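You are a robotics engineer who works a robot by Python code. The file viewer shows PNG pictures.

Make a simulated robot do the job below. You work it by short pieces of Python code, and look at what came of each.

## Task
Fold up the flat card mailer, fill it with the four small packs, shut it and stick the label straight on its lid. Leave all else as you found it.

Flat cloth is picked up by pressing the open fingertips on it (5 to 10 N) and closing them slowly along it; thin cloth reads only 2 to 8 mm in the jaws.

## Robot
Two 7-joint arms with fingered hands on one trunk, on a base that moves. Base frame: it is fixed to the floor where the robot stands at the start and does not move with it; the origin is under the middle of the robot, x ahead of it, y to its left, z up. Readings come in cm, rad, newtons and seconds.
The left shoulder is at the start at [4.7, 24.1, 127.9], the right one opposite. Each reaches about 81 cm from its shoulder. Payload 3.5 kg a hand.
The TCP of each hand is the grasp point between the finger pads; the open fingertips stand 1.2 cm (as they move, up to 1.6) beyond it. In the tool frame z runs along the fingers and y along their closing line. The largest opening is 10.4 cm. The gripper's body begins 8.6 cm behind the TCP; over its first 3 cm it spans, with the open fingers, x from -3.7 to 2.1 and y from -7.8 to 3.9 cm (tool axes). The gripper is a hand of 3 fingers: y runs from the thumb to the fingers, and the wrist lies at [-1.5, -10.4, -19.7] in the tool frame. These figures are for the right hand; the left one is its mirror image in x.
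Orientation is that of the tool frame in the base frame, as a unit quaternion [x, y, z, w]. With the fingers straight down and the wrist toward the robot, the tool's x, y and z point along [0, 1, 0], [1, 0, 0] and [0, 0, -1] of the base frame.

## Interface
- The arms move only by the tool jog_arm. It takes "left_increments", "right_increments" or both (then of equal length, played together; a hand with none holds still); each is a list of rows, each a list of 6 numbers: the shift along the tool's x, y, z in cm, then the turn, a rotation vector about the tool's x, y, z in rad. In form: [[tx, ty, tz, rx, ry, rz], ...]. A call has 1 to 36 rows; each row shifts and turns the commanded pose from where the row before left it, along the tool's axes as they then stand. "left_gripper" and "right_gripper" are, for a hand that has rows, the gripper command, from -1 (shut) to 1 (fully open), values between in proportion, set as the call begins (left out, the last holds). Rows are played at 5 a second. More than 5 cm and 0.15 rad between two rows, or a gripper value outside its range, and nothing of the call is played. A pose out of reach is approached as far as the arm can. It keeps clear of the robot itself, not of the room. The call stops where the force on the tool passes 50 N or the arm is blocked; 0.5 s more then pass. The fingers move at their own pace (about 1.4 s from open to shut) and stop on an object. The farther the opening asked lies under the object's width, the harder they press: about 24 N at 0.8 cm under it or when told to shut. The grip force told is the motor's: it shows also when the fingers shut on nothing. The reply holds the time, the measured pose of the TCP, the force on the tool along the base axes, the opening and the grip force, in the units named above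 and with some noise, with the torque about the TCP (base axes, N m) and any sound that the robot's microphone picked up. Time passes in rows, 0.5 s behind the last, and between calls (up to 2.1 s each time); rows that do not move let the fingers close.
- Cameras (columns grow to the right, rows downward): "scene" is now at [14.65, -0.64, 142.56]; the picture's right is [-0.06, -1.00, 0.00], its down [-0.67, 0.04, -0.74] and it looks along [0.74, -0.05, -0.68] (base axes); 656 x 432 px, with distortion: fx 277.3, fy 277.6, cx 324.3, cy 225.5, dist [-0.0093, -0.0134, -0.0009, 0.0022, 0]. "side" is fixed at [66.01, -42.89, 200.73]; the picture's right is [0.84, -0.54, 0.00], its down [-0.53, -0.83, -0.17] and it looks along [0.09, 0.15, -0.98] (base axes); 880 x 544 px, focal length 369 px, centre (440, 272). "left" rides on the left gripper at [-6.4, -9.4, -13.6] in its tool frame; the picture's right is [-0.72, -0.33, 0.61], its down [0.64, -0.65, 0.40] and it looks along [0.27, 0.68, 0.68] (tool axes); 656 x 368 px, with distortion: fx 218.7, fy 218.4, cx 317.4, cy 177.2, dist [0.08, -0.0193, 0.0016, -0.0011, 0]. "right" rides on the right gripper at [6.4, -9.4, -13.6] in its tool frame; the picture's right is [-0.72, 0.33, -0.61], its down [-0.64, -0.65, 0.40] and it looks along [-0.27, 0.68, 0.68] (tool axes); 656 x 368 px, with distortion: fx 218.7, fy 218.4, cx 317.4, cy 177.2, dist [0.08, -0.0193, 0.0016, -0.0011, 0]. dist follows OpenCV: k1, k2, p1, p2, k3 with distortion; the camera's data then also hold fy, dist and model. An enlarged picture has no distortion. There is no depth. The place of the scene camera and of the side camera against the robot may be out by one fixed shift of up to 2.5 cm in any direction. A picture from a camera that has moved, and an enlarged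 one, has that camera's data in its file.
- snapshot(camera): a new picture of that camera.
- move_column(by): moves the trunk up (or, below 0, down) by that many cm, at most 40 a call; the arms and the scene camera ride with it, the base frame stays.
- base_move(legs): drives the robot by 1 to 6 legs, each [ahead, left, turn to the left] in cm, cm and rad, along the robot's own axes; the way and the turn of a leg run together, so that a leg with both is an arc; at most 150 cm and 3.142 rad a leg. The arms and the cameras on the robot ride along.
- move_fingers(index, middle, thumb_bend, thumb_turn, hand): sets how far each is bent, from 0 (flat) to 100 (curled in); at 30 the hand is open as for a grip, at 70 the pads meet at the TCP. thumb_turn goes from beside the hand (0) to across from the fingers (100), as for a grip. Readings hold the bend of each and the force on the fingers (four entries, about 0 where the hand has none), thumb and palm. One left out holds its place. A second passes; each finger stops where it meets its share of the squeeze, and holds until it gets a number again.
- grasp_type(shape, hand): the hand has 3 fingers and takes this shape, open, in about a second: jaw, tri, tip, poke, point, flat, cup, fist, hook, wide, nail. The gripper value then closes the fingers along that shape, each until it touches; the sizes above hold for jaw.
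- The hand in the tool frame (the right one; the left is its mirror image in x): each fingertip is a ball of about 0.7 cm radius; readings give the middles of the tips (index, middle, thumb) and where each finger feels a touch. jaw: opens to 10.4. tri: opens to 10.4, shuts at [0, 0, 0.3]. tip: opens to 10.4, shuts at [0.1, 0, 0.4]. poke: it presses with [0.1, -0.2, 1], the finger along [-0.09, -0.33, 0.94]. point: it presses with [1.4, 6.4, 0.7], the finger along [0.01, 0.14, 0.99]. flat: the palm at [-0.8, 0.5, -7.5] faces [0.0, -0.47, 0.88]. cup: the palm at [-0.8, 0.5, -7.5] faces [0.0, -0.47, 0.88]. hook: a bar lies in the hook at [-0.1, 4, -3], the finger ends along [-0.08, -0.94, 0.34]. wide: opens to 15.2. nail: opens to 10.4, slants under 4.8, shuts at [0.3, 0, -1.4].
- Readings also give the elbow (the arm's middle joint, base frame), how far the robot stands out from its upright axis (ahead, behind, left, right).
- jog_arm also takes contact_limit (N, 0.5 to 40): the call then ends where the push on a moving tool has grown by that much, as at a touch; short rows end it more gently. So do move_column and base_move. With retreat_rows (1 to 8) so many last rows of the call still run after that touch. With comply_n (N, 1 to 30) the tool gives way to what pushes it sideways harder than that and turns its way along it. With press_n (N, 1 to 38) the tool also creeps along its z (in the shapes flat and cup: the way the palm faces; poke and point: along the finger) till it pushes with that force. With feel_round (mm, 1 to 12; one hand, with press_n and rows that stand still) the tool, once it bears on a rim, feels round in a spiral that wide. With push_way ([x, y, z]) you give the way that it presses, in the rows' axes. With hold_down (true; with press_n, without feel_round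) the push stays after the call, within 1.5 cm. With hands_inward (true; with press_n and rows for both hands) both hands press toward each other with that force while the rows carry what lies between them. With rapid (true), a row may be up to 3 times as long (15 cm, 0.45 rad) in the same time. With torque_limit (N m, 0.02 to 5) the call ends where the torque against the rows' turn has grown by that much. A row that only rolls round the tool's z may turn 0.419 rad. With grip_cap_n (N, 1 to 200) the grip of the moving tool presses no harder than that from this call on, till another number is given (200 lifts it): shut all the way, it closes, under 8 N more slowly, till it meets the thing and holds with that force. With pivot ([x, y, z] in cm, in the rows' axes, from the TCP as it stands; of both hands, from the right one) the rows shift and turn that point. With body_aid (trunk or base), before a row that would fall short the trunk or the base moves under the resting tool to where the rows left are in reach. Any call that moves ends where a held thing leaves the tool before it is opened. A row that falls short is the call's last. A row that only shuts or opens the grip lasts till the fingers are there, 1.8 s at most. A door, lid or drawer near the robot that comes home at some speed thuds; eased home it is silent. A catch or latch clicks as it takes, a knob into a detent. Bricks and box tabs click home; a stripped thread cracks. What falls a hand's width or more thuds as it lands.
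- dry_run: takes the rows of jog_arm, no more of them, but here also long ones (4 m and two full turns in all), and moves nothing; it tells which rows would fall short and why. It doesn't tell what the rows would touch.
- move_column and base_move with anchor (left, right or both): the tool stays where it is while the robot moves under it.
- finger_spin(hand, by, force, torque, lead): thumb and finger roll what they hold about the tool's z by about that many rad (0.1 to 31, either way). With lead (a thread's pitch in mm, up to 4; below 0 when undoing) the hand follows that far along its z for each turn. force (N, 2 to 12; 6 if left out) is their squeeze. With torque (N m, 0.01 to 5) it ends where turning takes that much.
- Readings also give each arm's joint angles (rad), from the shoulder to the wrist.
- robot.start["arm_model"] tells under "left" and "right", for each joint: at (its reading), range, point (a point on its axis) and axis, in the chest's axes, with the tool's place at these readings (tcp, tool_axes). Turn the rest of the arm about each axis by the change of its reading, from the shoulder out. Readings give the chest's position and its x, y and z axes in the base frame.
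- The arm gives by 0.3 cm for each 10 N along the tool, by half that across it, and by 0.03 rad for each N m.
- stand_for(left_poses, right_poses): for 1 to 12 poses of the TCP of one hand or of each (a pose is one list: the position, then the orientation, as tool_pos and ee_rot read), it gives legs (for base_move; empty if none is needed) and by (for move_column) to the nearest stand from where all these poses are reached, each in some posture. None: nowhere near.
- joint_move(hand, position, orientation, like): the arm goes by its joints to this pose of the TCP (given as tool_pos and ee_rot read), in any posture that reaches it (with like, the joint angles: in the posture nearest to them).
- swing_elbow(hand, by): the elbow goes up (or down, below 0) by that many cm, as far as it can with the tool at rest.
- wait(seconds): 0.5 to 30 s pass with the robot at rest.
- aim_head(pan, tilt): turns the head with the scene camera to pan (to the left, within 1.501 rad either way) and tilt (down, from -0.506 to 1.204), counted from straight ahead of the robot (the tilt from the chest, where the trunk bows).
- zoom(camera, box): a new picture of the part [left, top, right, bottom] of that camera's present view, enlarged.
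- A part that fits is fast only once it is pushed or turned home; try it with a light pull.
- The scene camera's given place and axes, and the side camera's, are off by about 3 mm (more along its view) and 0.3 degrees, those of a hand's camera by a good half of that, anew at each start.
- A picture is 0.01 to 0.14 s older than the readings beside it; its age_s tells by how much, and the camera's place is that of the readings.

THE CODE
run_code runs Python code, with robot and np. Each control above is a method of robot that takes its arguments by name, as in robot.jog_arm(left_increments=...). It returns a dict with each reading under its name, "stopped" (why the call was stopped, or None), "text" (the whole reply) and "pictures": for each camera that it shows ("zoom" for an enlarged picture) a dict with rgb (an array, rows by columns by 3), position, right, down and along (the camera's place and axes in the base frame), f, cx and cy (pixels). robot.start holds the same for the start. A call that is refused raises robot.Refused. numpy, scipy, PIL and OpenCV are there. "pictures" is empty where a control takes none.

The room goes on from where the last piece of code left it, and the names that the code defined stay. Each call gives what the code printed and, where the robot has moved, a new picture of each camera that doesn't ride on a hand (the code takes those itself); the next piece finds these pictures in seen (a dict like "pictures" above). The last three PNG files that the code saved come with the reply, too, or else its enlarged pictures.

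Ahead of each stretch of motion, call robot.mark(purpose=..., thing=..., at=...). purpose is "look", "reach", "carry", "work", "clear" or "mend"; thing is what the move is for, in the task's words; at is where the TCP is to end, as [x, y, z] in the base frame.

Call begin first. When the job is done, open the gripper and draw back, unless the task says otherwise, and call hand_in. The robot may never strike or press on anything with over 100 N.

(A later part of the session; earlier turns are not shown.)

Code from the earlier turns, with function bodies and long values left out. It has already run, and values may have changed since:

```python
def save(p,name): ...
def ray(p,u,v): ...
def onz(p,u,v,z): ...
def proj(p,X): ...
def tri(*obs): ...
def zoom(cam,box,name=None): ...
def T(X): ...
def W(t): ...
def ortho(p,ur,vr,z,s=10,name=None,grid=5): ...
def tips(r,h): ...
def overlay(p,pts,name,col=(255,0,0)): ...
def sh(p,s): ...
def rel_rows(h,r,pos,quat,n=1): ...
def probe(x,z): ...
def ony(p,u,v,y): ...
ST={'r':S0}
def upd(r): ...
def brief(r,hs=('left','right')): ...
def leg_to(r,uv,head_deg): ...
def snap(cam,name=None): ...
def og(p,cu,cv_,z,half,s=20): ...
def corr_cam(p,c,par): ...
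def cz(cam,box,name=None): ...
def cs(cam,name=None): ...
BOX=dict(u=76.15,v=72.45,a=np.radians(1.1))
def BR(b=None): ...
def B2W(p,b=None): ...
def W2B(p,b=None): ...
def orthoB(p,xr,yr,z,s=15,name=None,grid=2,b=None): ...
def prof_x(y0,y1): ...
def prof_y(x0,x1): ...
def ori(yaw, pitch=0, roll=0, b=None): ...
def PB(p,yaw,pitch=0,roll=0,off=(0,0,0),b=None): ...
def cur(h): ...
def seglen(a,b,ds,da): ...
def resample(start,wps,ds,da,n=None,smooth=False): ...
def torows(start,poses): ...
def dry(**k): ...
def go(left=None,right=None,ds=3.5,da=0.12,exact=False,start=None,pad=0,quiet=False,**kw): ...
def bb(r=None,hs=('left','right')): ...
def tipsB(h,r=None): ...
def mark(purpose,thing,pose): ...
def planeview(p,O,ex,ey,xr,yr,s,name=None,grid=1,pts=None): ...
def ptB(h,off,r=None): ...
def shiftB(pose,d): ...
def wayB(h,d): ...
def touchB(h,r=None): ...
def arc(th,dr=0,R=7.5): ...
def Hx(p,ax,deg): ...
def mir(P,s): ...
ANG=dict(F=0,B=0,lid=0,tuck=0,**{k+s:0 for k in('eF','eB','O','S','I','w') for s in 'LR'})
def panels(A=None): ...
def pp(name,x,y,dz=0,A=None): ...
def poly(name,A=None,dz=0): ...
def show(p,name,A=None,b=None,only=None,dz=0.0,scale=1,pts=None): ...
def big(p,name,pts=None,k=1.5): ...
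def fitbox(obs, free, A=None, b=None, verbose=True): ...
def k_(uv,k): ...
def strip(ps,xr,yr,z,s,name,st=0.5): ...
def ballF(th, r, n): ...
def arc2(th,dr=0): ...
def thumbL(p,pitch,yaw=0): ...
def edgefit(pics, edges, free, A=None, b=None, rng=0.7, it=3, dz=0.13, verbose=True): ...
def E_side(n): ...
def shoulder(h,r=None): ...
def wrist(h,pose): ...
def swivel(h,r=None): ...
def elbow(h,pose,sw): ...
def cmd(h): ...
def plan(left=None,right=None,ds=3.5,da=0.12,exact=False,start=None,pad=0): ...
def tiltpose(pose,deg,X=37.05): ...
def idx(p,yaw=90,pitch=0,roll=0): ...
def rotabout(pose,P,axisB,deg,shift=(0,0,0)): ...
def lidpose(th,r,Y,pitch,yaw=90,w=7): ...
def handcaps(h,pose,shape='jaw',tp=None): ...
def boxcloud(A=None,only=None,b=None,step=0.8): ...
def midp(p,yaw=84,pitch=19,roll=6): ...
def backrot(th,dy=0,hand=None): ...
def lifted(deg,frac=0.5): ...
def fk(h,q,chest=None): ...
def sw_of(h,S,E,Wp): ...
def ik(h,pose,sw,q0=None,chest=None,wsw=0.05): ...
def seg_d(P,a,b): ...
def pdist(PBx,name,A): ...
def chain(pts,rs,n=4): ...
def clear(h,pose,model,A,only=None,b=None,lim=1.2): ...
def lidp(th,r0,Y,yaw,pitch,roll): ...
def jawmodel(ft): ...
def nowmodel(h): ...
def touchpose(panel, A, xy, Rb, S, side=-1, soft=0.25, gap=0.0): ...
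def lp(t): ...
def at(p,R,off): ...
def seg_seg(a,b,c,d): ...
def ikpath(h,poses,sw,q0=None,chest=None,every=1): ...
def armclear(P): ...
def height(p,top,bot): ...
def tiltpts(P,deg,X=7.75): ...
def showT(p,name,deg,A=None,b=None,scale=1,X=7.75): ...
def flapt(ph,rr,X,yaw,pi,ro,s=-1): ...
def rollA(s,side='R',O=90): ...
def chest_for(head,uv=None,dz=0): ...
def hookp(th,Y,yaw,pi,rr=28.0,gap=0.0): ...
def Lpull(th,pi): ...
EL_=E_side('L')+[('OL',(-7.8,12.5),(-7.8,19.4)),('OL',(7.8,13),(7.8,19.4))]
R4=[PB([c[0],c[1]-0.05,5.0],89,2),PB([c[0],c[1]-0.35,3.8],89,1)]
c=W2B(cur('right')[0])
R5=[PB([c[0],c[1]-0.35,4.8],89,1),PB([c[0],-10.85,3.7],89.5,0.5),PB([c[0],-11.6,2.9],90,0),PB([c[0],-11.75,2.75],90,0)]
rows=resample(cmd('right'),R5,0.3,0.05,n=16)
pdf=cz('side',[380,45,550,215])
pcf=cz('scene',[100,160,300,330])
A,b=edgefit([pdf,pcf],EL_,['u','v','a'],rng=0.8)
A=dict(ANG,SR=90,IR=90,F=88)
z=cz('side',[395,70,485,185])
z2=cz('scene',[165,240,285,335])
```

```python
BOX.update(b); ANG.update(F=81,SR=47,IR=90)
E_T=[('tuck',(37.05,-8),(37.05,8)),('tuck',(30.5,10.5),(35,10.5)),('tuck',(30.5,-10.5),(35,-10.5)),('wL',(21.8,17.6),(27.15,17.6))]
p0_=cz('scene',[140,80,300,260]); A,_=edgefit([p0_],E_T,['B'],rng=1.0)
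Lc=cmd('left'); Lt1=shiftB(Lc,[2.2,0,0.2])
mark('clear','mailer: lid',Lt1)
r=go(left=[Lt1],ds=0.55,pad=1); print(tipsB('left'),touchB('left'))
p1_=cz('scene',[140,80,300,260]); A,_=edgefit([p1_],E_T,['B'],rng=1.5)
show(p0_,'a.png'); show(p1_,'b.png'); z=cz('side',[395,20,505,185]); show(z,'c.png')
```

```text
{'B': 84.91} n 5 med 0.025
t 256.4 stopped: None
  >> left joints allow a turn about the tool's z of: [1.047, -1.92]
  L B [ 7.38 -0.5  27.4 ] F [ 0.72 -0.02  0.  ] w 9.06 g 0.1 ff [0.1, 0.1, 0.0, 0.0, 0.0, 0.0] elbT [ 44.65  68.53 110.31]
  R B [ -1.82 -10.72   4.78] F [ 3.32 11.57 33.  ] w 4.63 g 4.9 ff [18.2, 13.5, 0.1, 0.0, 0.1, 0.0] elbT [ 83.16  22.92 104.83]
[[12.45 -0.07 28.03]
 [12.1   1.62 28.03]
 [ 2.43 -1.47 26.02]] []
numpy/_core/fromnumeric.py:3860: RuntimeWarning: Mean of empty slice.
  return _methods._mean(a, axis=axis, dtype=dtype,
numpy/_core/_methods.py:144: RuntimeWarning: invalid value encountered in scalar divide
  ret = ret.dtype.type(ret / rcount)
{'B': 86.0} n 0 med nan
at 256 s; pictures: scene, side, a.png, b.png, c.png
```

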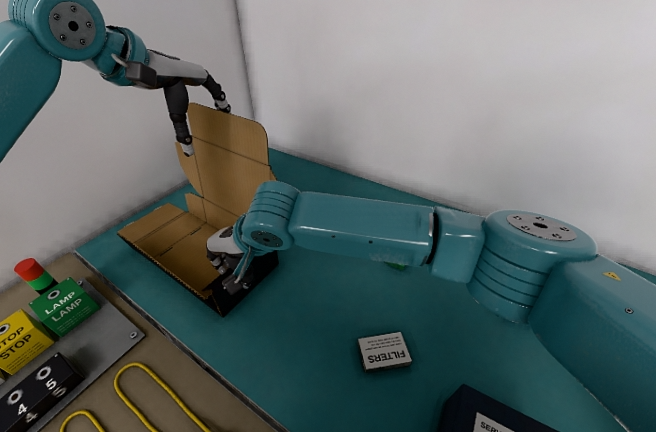

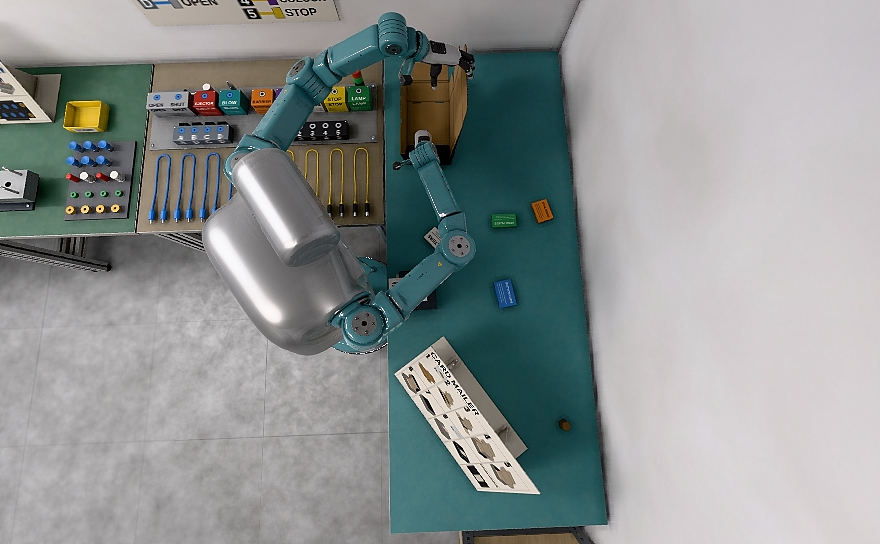

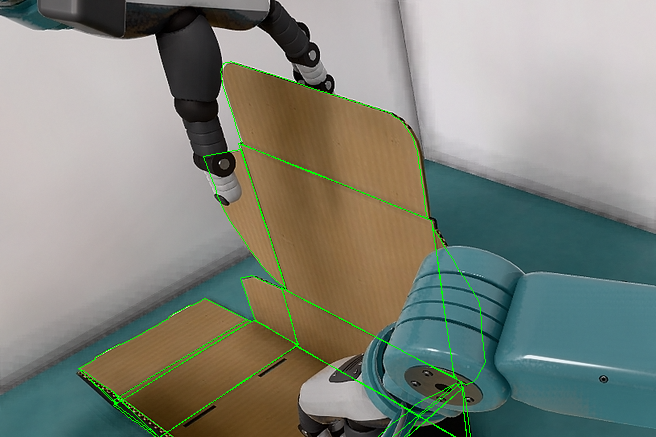

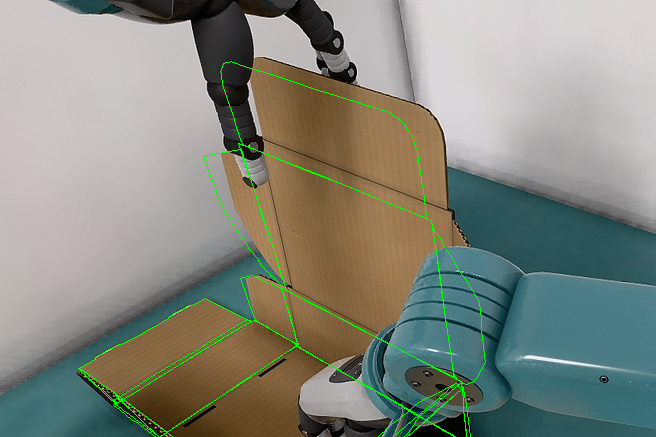

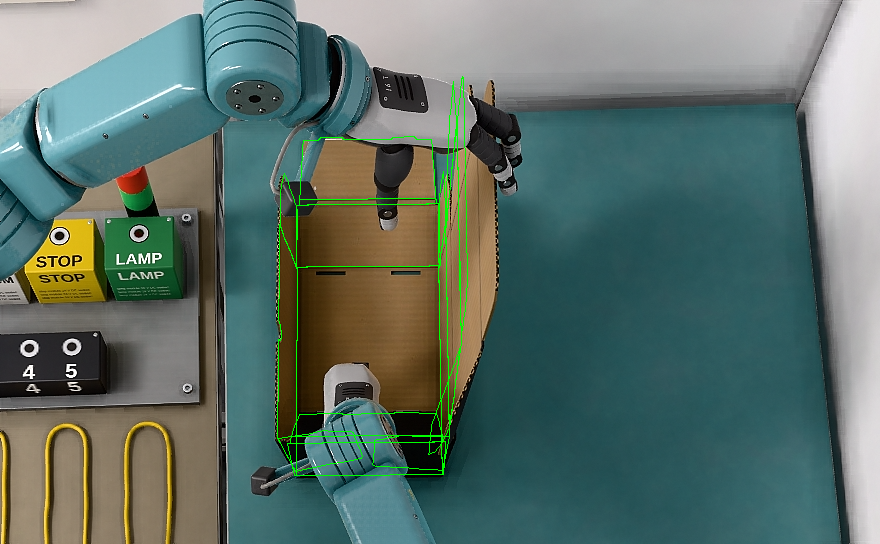

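```python
Rb=[PB([-1.7,-10.9,4.7],90,0),PB([-1.7,-10.15,5.95],90,1)]
Lq=PB([8.3,0.5,24.8],1,0)
ikpath('left',[Lq],70)
mark('mend','mailer: hold the back wall upright by the lid',Lq)
r=go(left=[Lq],right=Rb,ds=0.6,da=0.05,start={'right':R5[-1]},right_gripper=-0.16,grip_cap_n=200)
print(tipsB('right'),touchB('right'),tipsB('left'))
r=upd(robot.jog_arm(left_increments=[[0]*6],left_gripper=-1)); bb(r)
print(tipsB('left'),touchB('left'),touchB('right'))
pdf=cz('side',[380,45,550,215]); pcf=cz('scene',[100,160,300,330])
A,b=edgefit([pdf,pcf],EL_,['u','v','a'],rng=0.8)
A=dict(ANG,SR=44,IR=80,F=80,B=87,lid=1.5); z=cz('side',[395,20,505,185]); show(z,'a.png',A,b); show(cz('scene',[100,70,330,340]),'b.png',A,b,scale=1.5)
```

```text
0 q [ 1.81  0.45 -1.18  0.98  1.45 -1.29 -0.13] err 0.0 sw 70 elbT [ 48.  67. 115.] wrT [ 73.  74. 125.] board/disp (62.5, 44.9)
t 258.8 stopped: None
  >> left joints allow a turn about the tool's z of: [0.349, -1.745]
  >> right joints allow a turn about the tool's z of: [1.222, -0.873]
  L B [ 8.34  0.59 24.64] F [-0.36  0.01 -0.1 ] w 9.06 g 0.1 ff [0.1, 0.0, 0.1, 0.0, 0.1, 0.1] elbT [ 49.01  66.29 113.  ]
  R B [ -1.67 -10.19   5.93] F [1.15 0.61 0.8 ] w 4.36 g 1.0 ff [1.2, 0.2, 0.0, 0.0, 1.2, 0.0] elbT [ 82.73  24.24 105.78]
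[[ -2.22  -7.27   5.5 ]
 [ -0.5   -7.15   5.52]
 [ -1.72 -13.22   5.7 ]] [array([-2.28, -7.67,  5.05]), None, array([ -1.72, -12.46,   5.68])] [[13.42  0.07 24.18]
 [13.4   1.8  24.19]
 [ 3.12  0.57 24.36]]
t 263.5 stopped: None
  >> left joints allow a turn about the tool's z of: [0.349, -1.745]
  L B [ 8.32  0.57 24.67] F [-0.68  0.52  0.2 ] w 0.0 g 23.7 ff [14.7, 8.3, 0.0, 0.1, 22.9, 0.0] elbT [ 48.9   66.21 112.63]
  R B [ -1.66 -10.19   5.92] F [-0.64 -0.29  1.3 ] w 4.18 g 0.8 ff [1.3, 0.0, 0.0, 0.1, 0.8, 0.0] elbT [ 82.42  24.3  105.73]
[[ 8.49 -0.06 24.33]
 [ 8.51  1.89 24.44]
 [ 7.3   0.52 24.34]] [array([ 7.98, -0.03, 24.28]), array([ 7.97,  1.81, 24.37]), array([ 7.79,  0.58, 24.4 ])] [array([-2.25, -7.86,  5.06]), None, array([ -1.66, -12.24,   5.75])]
{'u': 75.28, 'v': 72.78, 'a': 1.77} n 28 med 0.086
at 264 s; pictures: scene, side, a.png, b.png
```

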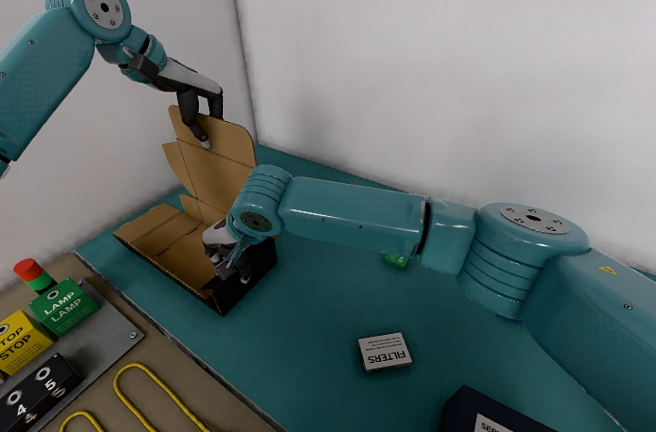

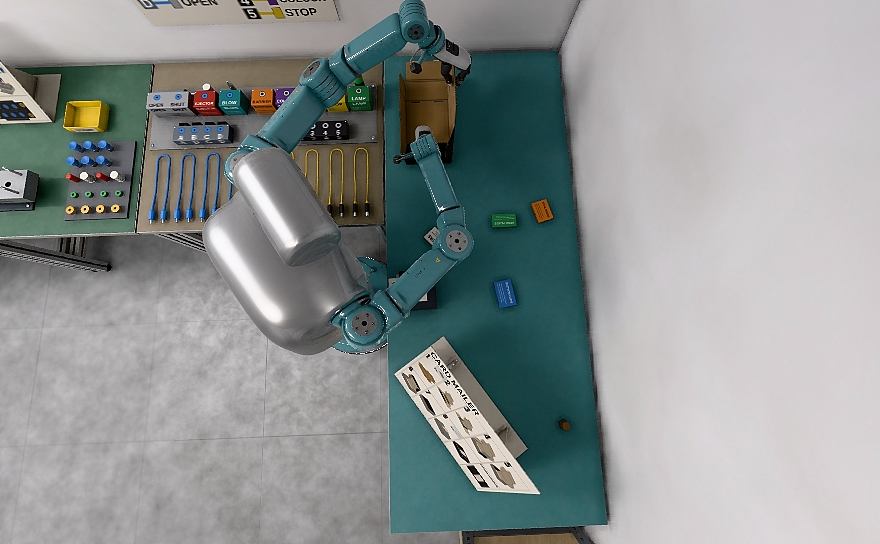

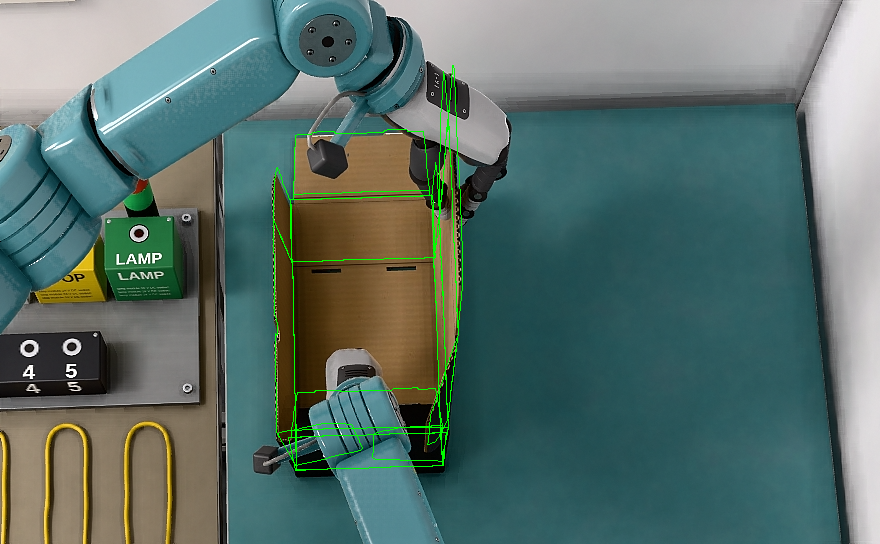

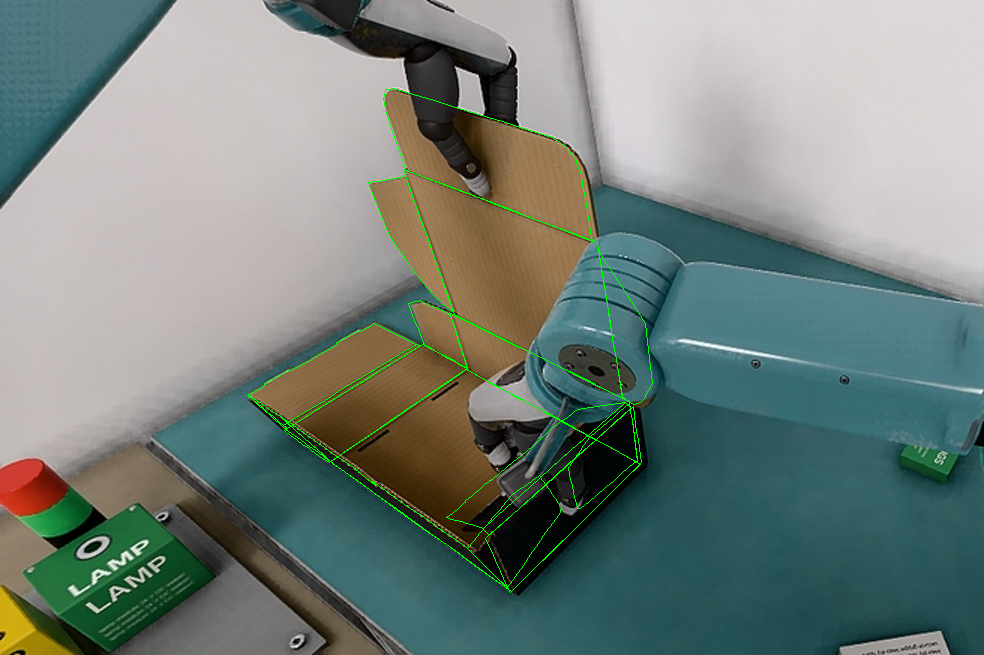

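```python
mark('work','mailer: hold the box down by the lid',cur('left'))
r=upd(robot.jog_arm(left_increments=[[0]*6]*3,press_n=12,hold_down=True,push_way=wayB('left',[0,0,-1]))); bb(r)
print(touchB('left'),tipsB('right'),touchB('right'))
z=cz('side',[400,85,470,170],'a.png'); z2=cz('scene',[110,180,290,330],'b.png')
A,b=edgefit([cz('side',[380,45,550,215]),z2],EL_,['u','v','a'],b=dict(b,v=72.3),rng=0.8)
show(z,'a.png',dict(ANG,SR=44,IR=80,F=80,B=87,lid=1.5),b,only=['base','OL','IL','F'])
show(z2,'b.png',dict(ANG,SR=44,IR=80,F=80,B=87,lid=1.5),b,scale=1.5)
```

```text
t 264.5 stopped: None
  >> left joints allow a turn about the tool's z of: [0.349, -1.745]
  L B [ 8.38  0.45 24.46] F [-0.23  1.86 12.5 ] w 0.0 g 24.3 ff [16.1, 9.3, 0.0, 0.0, 24.9, 0.0] elbT [ 49.3   66.29 112.55]
  R B [ -1.67 -10.23   5.91] F [-0.08  0.31  1.1 ] w 4.22 g 0.3 ff [1.3, 0.0, 0.0, 0.0, 0.7, 0.1] elbT [ 82.42  24.3  105.73]
[array([ 8.09, -0.21, 24.03]), array([ 8.05,  1.72, 24.13]), array([ 7.81,  0.52, 24.12])] [[ -2.23  -7.5    5.49]
 [ -0.58  -7.36   5.53]
 [ -1.72 -13.18   5.53]] [array([-2.26, -7.89,  5.01]), None, array([ -1.69, -12.38,   5.69])]
{'u': 75.31, 'v': 72.15, 'a': 1.5} n 40 med 0.045
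at 264 s; pictures: scene, side, a.png, b.png
```

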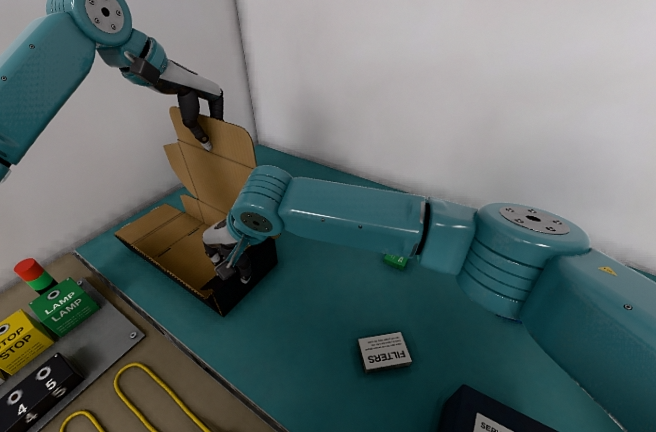

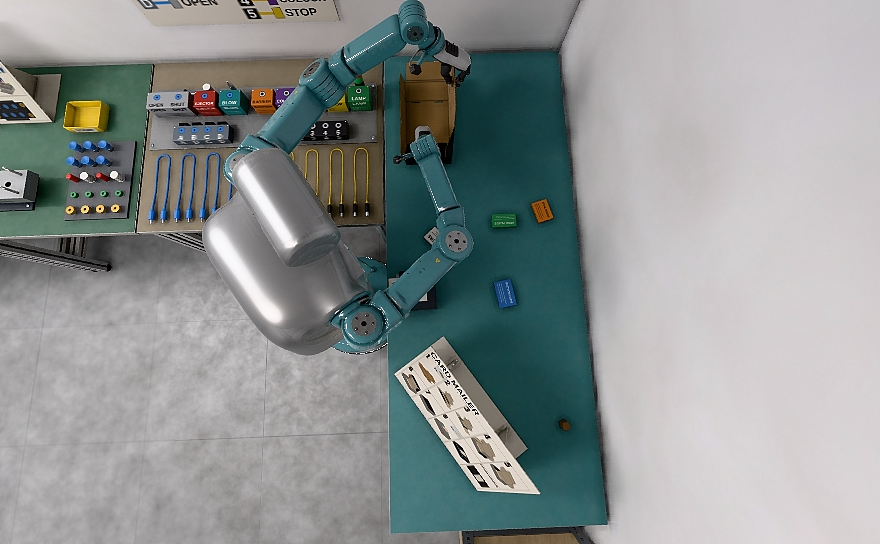

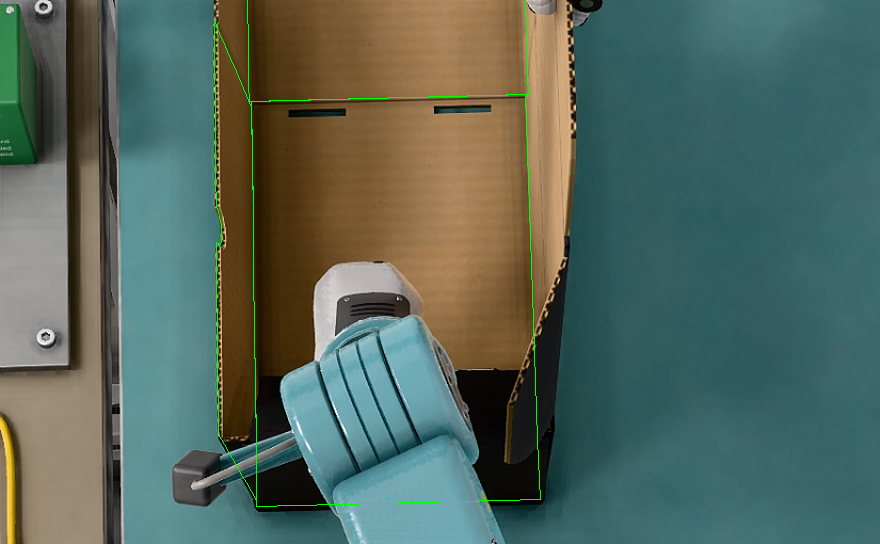

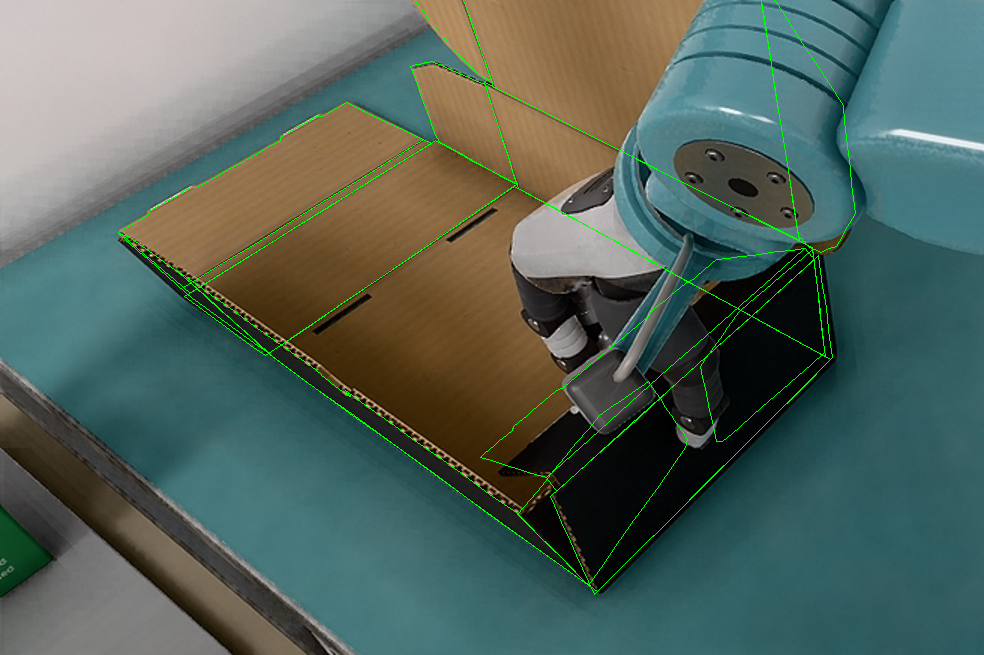

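```python
BOX.update(b); ANG.update(F=80,SR=45,IR=85,B=88,lid=1,eBR=90,eFR=90,OR=89)
r=ST['r']; print(r['right_bend'],r['right_fingertips'],tipsB('right'))
MJ=np.array(r['right_fingertips'][1]); m0=tipsB('right')[1]
piv=[PB([X,m0[1]+0.05,m0[2]],y,1,off=MJ) for X,y in[(-1.3,78),(-2.6,66),(-3.7,55),(-4.4,47)]]
for p in piv: print(W2B(p[0]+p[1].apply([0,-5.6,0.2])).round(1),W2B(p[0]+p[1].apply(r['right_fingertips'][0])).round(1))
q=ikpath('right',piv+[PB([-3.7,-9.6,2.9],28,1,off=MJ)],72)
print('L wrist',W2B(wrist('left',cur('left'))),'L elbow',W2B(r['left_elbow']),'R wrist',W2B(wrist('right',piv[-1])))
mark('mend','mailer: push the front wall upright with the thumb',piv[-1])
r=upd(robot.move_fingers(thumb_bend=33,hand='right')); bb(r,('right',)); print(r['right_bend'],r['right_fingertips'],tipsB('right'))
r=go(right=piv,ds=0.6,da=0.07); print(tipsB('right'),touchB('right'))
z=cz('side',[400,85,470,170]); z2=cz('scene',[110,180,290,330])
A,b=edgefit([cz('side',[380,45,550,215]),z2],EL_,['u','v','a'],rng=0.8)
show(z,'a.png',ANG,b,only=['base','OL','IL','F']); show(z2,'b.png',ANG,b,scale=1.5); z3=cz('right',[170,100,400,310],'c.png')
```

```text
[55.0, 53.0, 53.0, 100.0] [[0.56, 2.73, 0.42], [-1.09, 2.87, 0.38], [0.04, -2.95, 0.38]] [[ -2.15  -7.66   5.49]
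 [ -0.5   -7.55   5.53]
 [ -1.74 -13.35   5.53]]
[ -4.1 -15.6   5.6] [-2.9 -7.3  5.5]
[ -7.  -14.8   5.6] [-4.2 -7.   5.5]
[ -9.5 -13.8   5.6] [-5.1 -6.7  5.5]
[-11.  -13.    5.6] [-5.7 -6.5  5.5]
0 q [ 1.46 -0.07 -1.42  1.3   0.83 -1.11  0.69] err 0.0 sw 72 elbT [ 81.  25. 104.] wrT [ 72.  51. 105.] board/disp (15.5, 17.4)
1 q [ 1.46 -0.15 -1.45  1.3   0.7  -1.24  0.97] err 0.0 sw 72 elbT [ 79.  26. 104.] wrT [ 68.  52. 105.] board/disp (16.1, 17.5)
2 q [ 1.46 -0.24 -1.47  1.25  0.62 -1.37  1.18] err 0.0 sw 72 elbT [ 77.  28. 104.] wrT [ 65.  53. 105.] board/disp (16.7, 18.1)
3 q [ 1.46 -0.32 -1.48  1.18  0.59 -1.44  1.31] err 0.0 sw 72 elbT [ 75.  29. 105.] wrT [ 62.  54. 105.] board/disp (17.2, 18.8)
4 q [ 1.43 -0.38 -1.54  1.09  0.55 -1.58  1.61] err 0.52 sw 73 elbT [ 73.  30. 104.] wrT [ 61.  55. 103.] board/disp (17.4, 18.2)
L wrist [-1.92  1.6  44.09] L elbow [-26.15  -5.17  32.55] R wrist [-13.39 -17.74  25.37]
t 265.4 stopped: None
  R B [ -1.72 -10.36   5.95] F [ 0.05 -0.09  1.2 ] w 6.62 g 0.2 ff [1.1, 0.1, 0.0, 0.0, 0.0, 0.1] elbT [ 82.42  24.3  105.73]
[54.0, 53.0, 33.0, 100.0] [[0.48, 2.71, 0.42], [-1.09, 2.87, 0.38], [-0.43, -5.33, 0.31]] [[ -2.15  -7.65   5.52]
 [ -0.58  -7.52   5.57]
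 [ -1.39 -15.7    5.65]]
t 268.1 stopped: None
  >> right joints allow a turn about the tool's z of: [0.175, -1.571]
  L B [ 8.61  0.13 24.42] F [ 0.19  2.57 11.5 ] w 0.0 g 24.2 ff [17.8, 8.1, 0.0, 0.0, 25.4, 0.0] elbT [ 49.    66.35 112.32]
  R B [-7.28 -8.95  5.88] F [0.71 1.14 0.8 ] w 6.63 g 0.1 ff [0.0, 1.1, 0.0, 0.1, 0.0, 0.0] elbT [ 75.41  29.23 105.59]
[[ -5.86  -6.56   5.55]
 [ -4.29  -7.5    5.55]
 [-10.66 -13.17   5.44]] [None, array([-4.16, -7.93,  4.77]), None]
{'u': 75.54, 'v': 72.13, 'a': 2.07} n 35 med 0.047
at 268 s; pictures: scene, side, a.png, b.png, c.png
```

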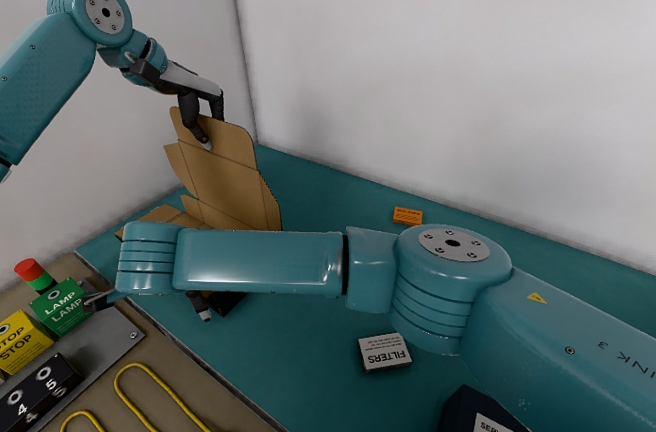

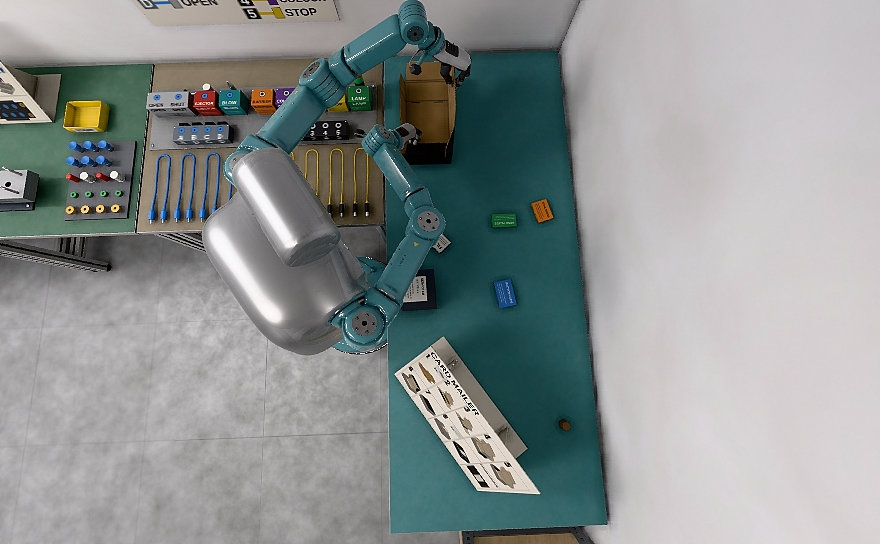

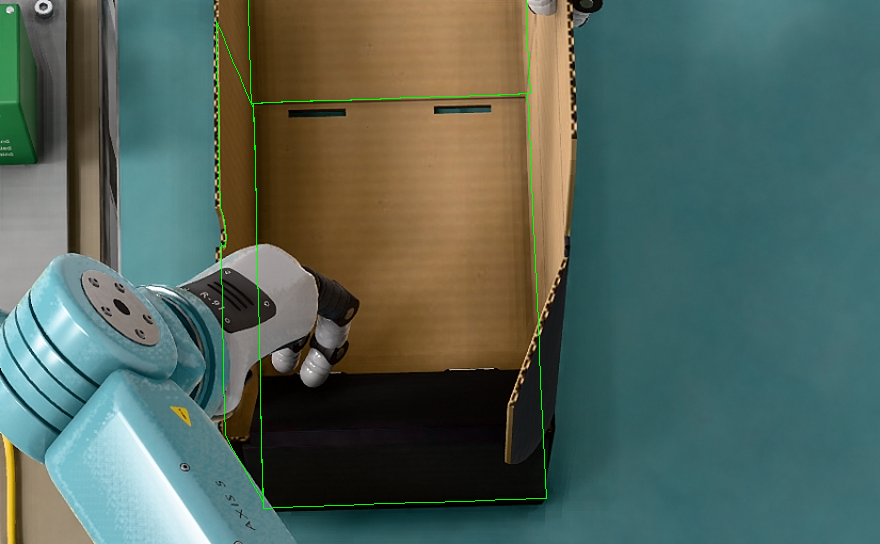

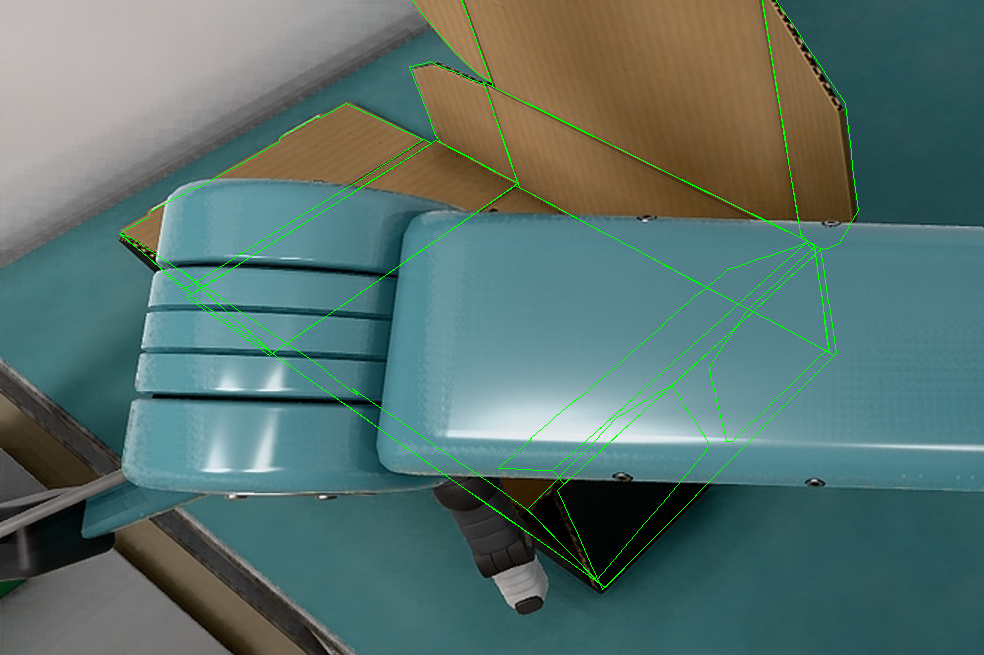

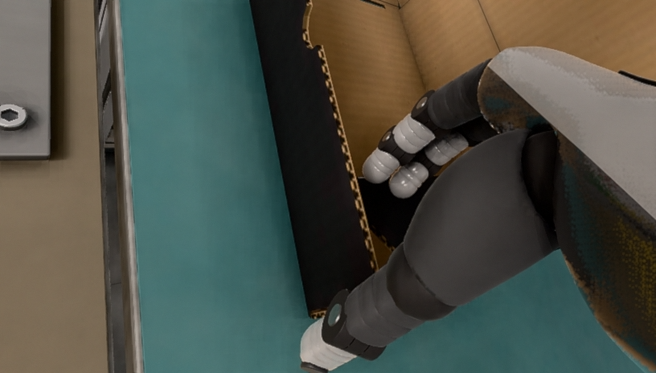

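```python
r=upd(robot.move_fingers(thumb_bend=61,hand='right')); bb(r); print(r['right_bend'],r['right_fingertips'],tipsB('right'),touchB('right'))
z=cz('side',[400,85,470,170]); show(z,'a.png',dict(ANG,F=88),only=['base','OL','IL','F']); z3=cz('right',[170,100,400,310],'c.png')
def midarc(s,X,yaw,d=4.9,pi=1):
    a=min(90,45+(s-130)*0.95); A=dict(ANG,OR=90,SR=a,IR=s-a); p=pp('IR',X,-20.28-d,-0.87,A); return PB(p,yaw,pi,off=MJ)
ph4=[midarc(s,X,y) for s,X,y in[(140,-4.1,42),(150,-3.9,37),(160,-3.8,32),(168,-3.7,28)]]
TJ=np.array(r['right_fingertips'][2])
for p in ph4: print(W2B(p[0]+p[1].apply(MJ)).round(2),W2B(p[0]+p[1].apply(TJ)).round(2))
dry(right=ph4,ds=0.4,da=0.05)
```

```text
t 269.4 stopped: None
  L B [ 8.59  0.12 24.43] F [ 0.12  2.3  11.1 ] w 0.0 g 23.1 ff [17.2, 9.0, 0.0, 0.1, 25.7, 0.0] elbT [ 49.    66.35 112.32]
  R B [-7.33 -8.93  5.87] F [-0.79  0.92  0.4 ] w 2.65 g 1.5 ff [0.1, 0.9, 0.0, 0.1, 0.9, 0.0] elbT [ 75.41  29.23 105.59]
[54.0, 52.0, 62.0, 100.0] [[0.6, 2.7, 0.38], [-1.15, 3.0, 0.41], [0.38, -1.43, 0.09]] [[-5.93 -6.54  5.54]
 [-4.44 -7.52  5.52]
 [-8.58 -9.72  5.75]] [None, array([-4.26, -7.83,  4.77]), array([-7.92, -9.75,  5.71])]
[-4.1  -7.73  4.84] [-8.28 -9.52  5.06]
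[-3.9  -8.29  4.13] [-8.22 -9.7   4.34]
[-3.8  -8.95  3.53] [-8.23 -9.99  3.74]
[-3.7  -9.56  3.13] [ -8.19 -10.28   3.35]
7 rows: every row is in reach
right fingertips at the last pose, as now bent (base frame): [[94.2, 15.3, 83.1], [94.4, 13.5, 83.1], [90.1, 15.2, 83.4]]
at 269 s; pictures: scene, side, a.png, c.png
```

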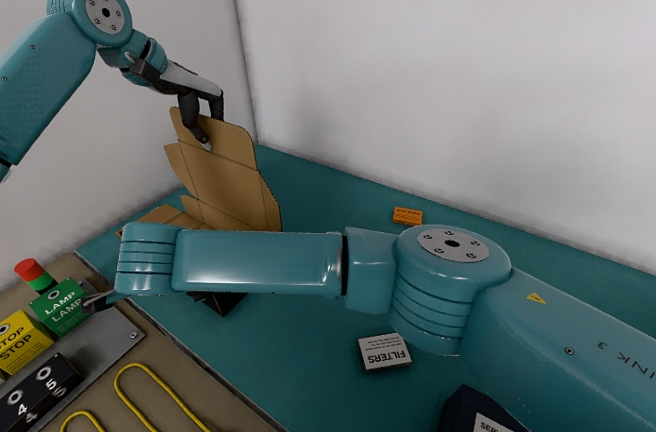

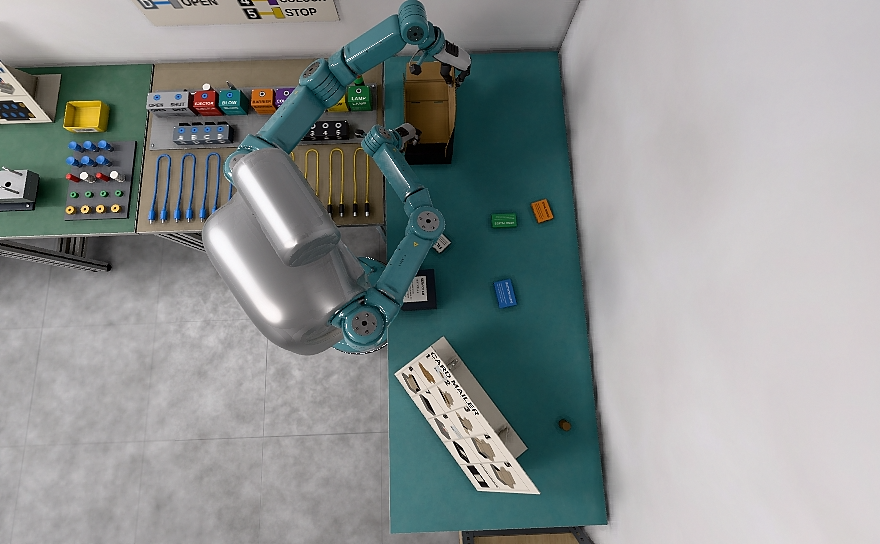

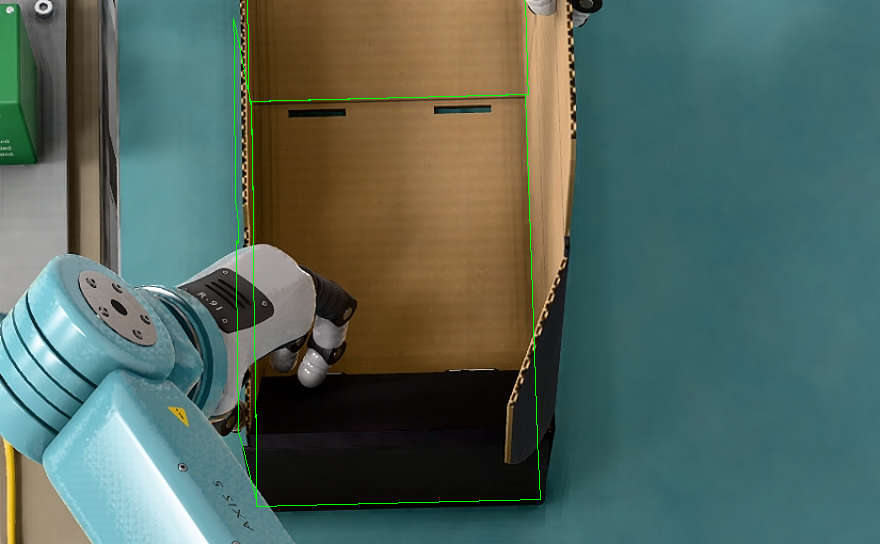

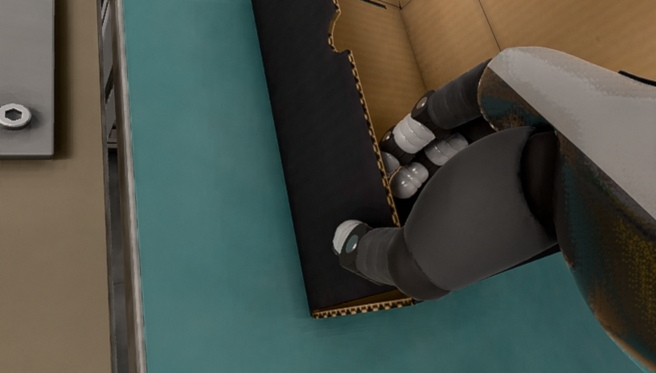

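```python
ANG['F']=90; MJ=np.array([-1.15,3.0,0.41])
def ph(s,y):
    p=midarc(s,-4,y,d=4.85); return shiftB(p,[-8.6-W2B(p[0]+p[1].apply(TJ))[0],0,0])
ph4=[ph(s,y) for s,y in[(140,43),(150,38),(160,33),(168,29)]]
for p in ph4: print(W2B(p[0]+p[1].apply(MJ)).round(2),W2B(p[0]+p[1].apply(TJ)).round(2),W2B(p[0]+p[1].apply([0.6,2.7,0.38])).round(2))
mark('work','mailer: roll the right inner wall down',ph4[-1])
r=go(right=ph4,ds=0.35,da=0.035,contact_limit=10); print(tipsB('right'),touchB('right'))
z=cz('side',[400,85,470,170]); show(z,'a.png',dict(ANG,SR=82,IR=86),only=['base','OL','IL','F','IR']); z3=cz('right',[170,100,400,310],'c.png'); z4=cz('left',[330,200,600,368],'b.png')
```

```text
[-4.31 -7.76  4.88] [-8.6  -9.67  5.12] [-5.73 -6.69  4.9 ]
[-4.16 -8.31  4.17] [-8.6  -9.84  4.42] [-5.48 -7.12  4.2 ]
[-4.05 -8.97  3.57] [ -8.6  -10.1    3.82] [-5.25 -7.67  3.6 ]
[-3.98 -9.57  3.18] [ -8.6  -10.38   3.42] [-5.09 -8.18  3.21]
t 270.4 stopped: stopped in row 3 (right hand): the held thing left the tool; the commanded pose is now the measured one
  >> right joints allow a turn about the tool's z of: [0.175, -1.745]
  >> stopped in row 3 (right hand): the held thing left the tool; the commanded pose is now the measured one
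  L B [ 8.6   0.11 24.43] F [ 1.65  2.29 10.6 ] w 0.0 g 24.5 ff [17.3, 9.0, 0.0, 0.0, 25.6, 0.0] elbT [ 49.    66.35 112.32]
  R B [-7.29 -8.94  5.62] F [0.51 1.48 0.3 ] w 3.23 g 1.1 ff [0.1, 1.1, 0.0, 0.1, 0.2, 0.0] elbT [ 74.93  29.41 105.22]
[[ -5.78  -6.62   5.3 ]
 [ -4.34  -7.66   5.28]
 [ -8.76 -10.3    5.24]] [None, array([-4.24, -7.92,  4.47]), None]
at 270 s; pictures: scene, side, a.png, c.png, b.png
```

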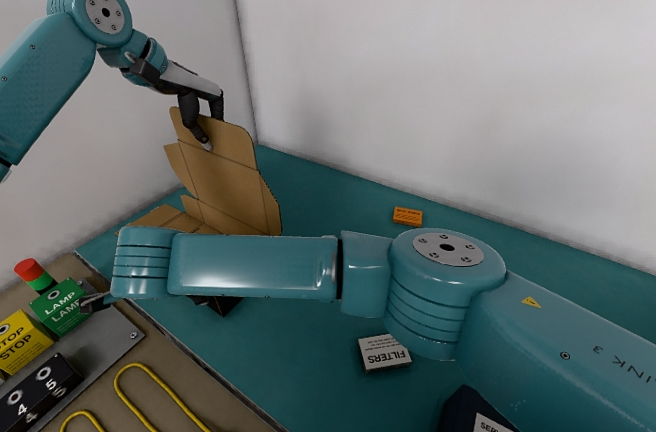

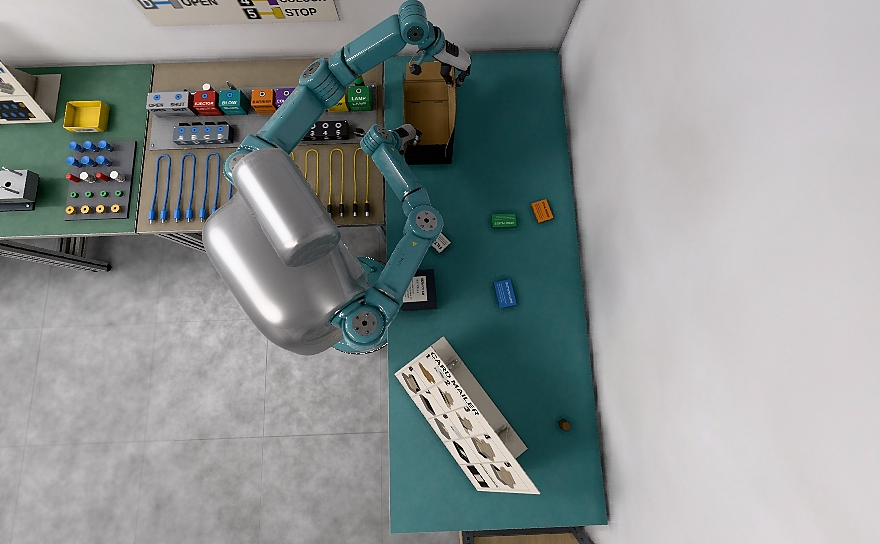

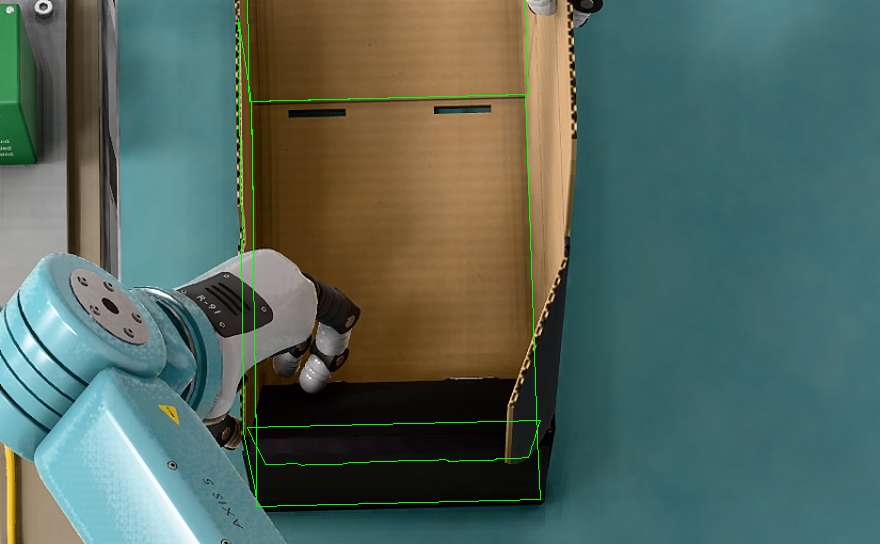

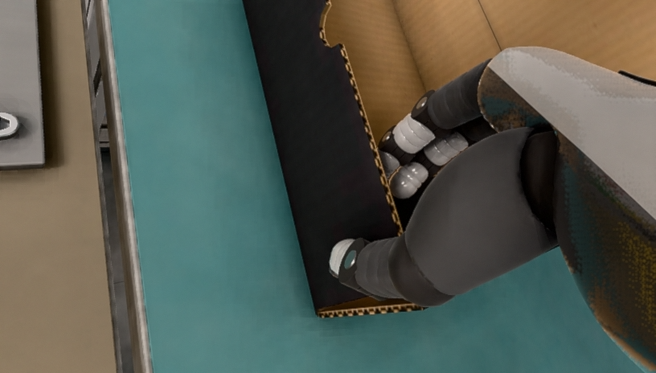

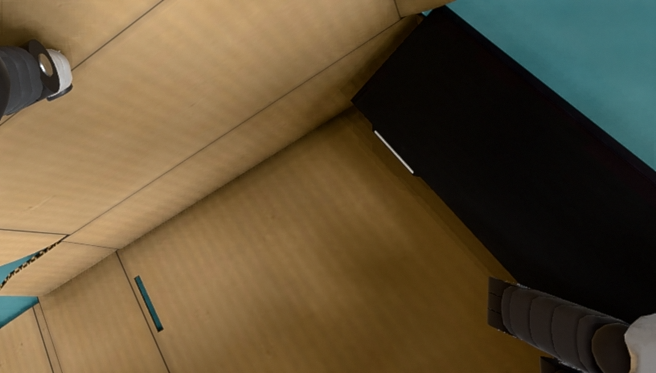

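```python
r=ST['r']; TJ=np.array(r['right_fingertips'][2]); MJ=np.array(r['right_fingertips'][1]); print(TJ,MJ)
def ph(s,y):
    p=midarc(s,-4,y,d=4.85); return shiftB(p,[-8.66-W2B(p[0]+p[1].apply(TJ))[0],0,0])
ph4=[ph(s,y) for s,y in[(141,43),(150,38.5),(160,33.5),(168,29.5)]]
r=go(right=ph4,ds=0.35,da=0.035,contact_limit=10); print(tipsB('right'),touchB('right'))
z=cz('side',[400,85,470,170]); show(z,'a.png',dict(ANG,SR=82,IR=86),only=['base','OL','IL','F','IR']); z3=cz('right',[170,100,400,310],'c.png'); z4=cz('left',[330,200,600,368],'b.png')
```

```text
[ 0.06 -2.01  0.33] [-1.15  3.    0.41]
t 272.5 stopped: None
  >> right joints allow a turn about the tool's z of: [0.0, -2.094]
  L B [ 8.46  0.22 24.47] F [ 0.45  2.73 12.2 ] w 0.0 g 23.6 ff [16.9, 9.2, 0.0, 0.1, 25.5, 0.1] elbT [ 49.    66.35 112.32]
  R B [ -6.88 -10.08   3.63] F [-0.92  1.31  0.9 ] w 3.15 g 1.6 ff [0.0, 1.8, 0.0, 0.0, 0.6, 0.0] elbT [ 73.08  30.09 104.08]
[[ -4.83  -8.21   3.3 ]
 [ -3.7   -9.42   3.27]
 [ -8.64 -10.98   3.26]] [None, array([-3.77, -9.91,  2.65]), array([ -7.81, -11.  ,   3.36])]
at 272 s; pictures: scene, side, a.png, c.png, b.png
```

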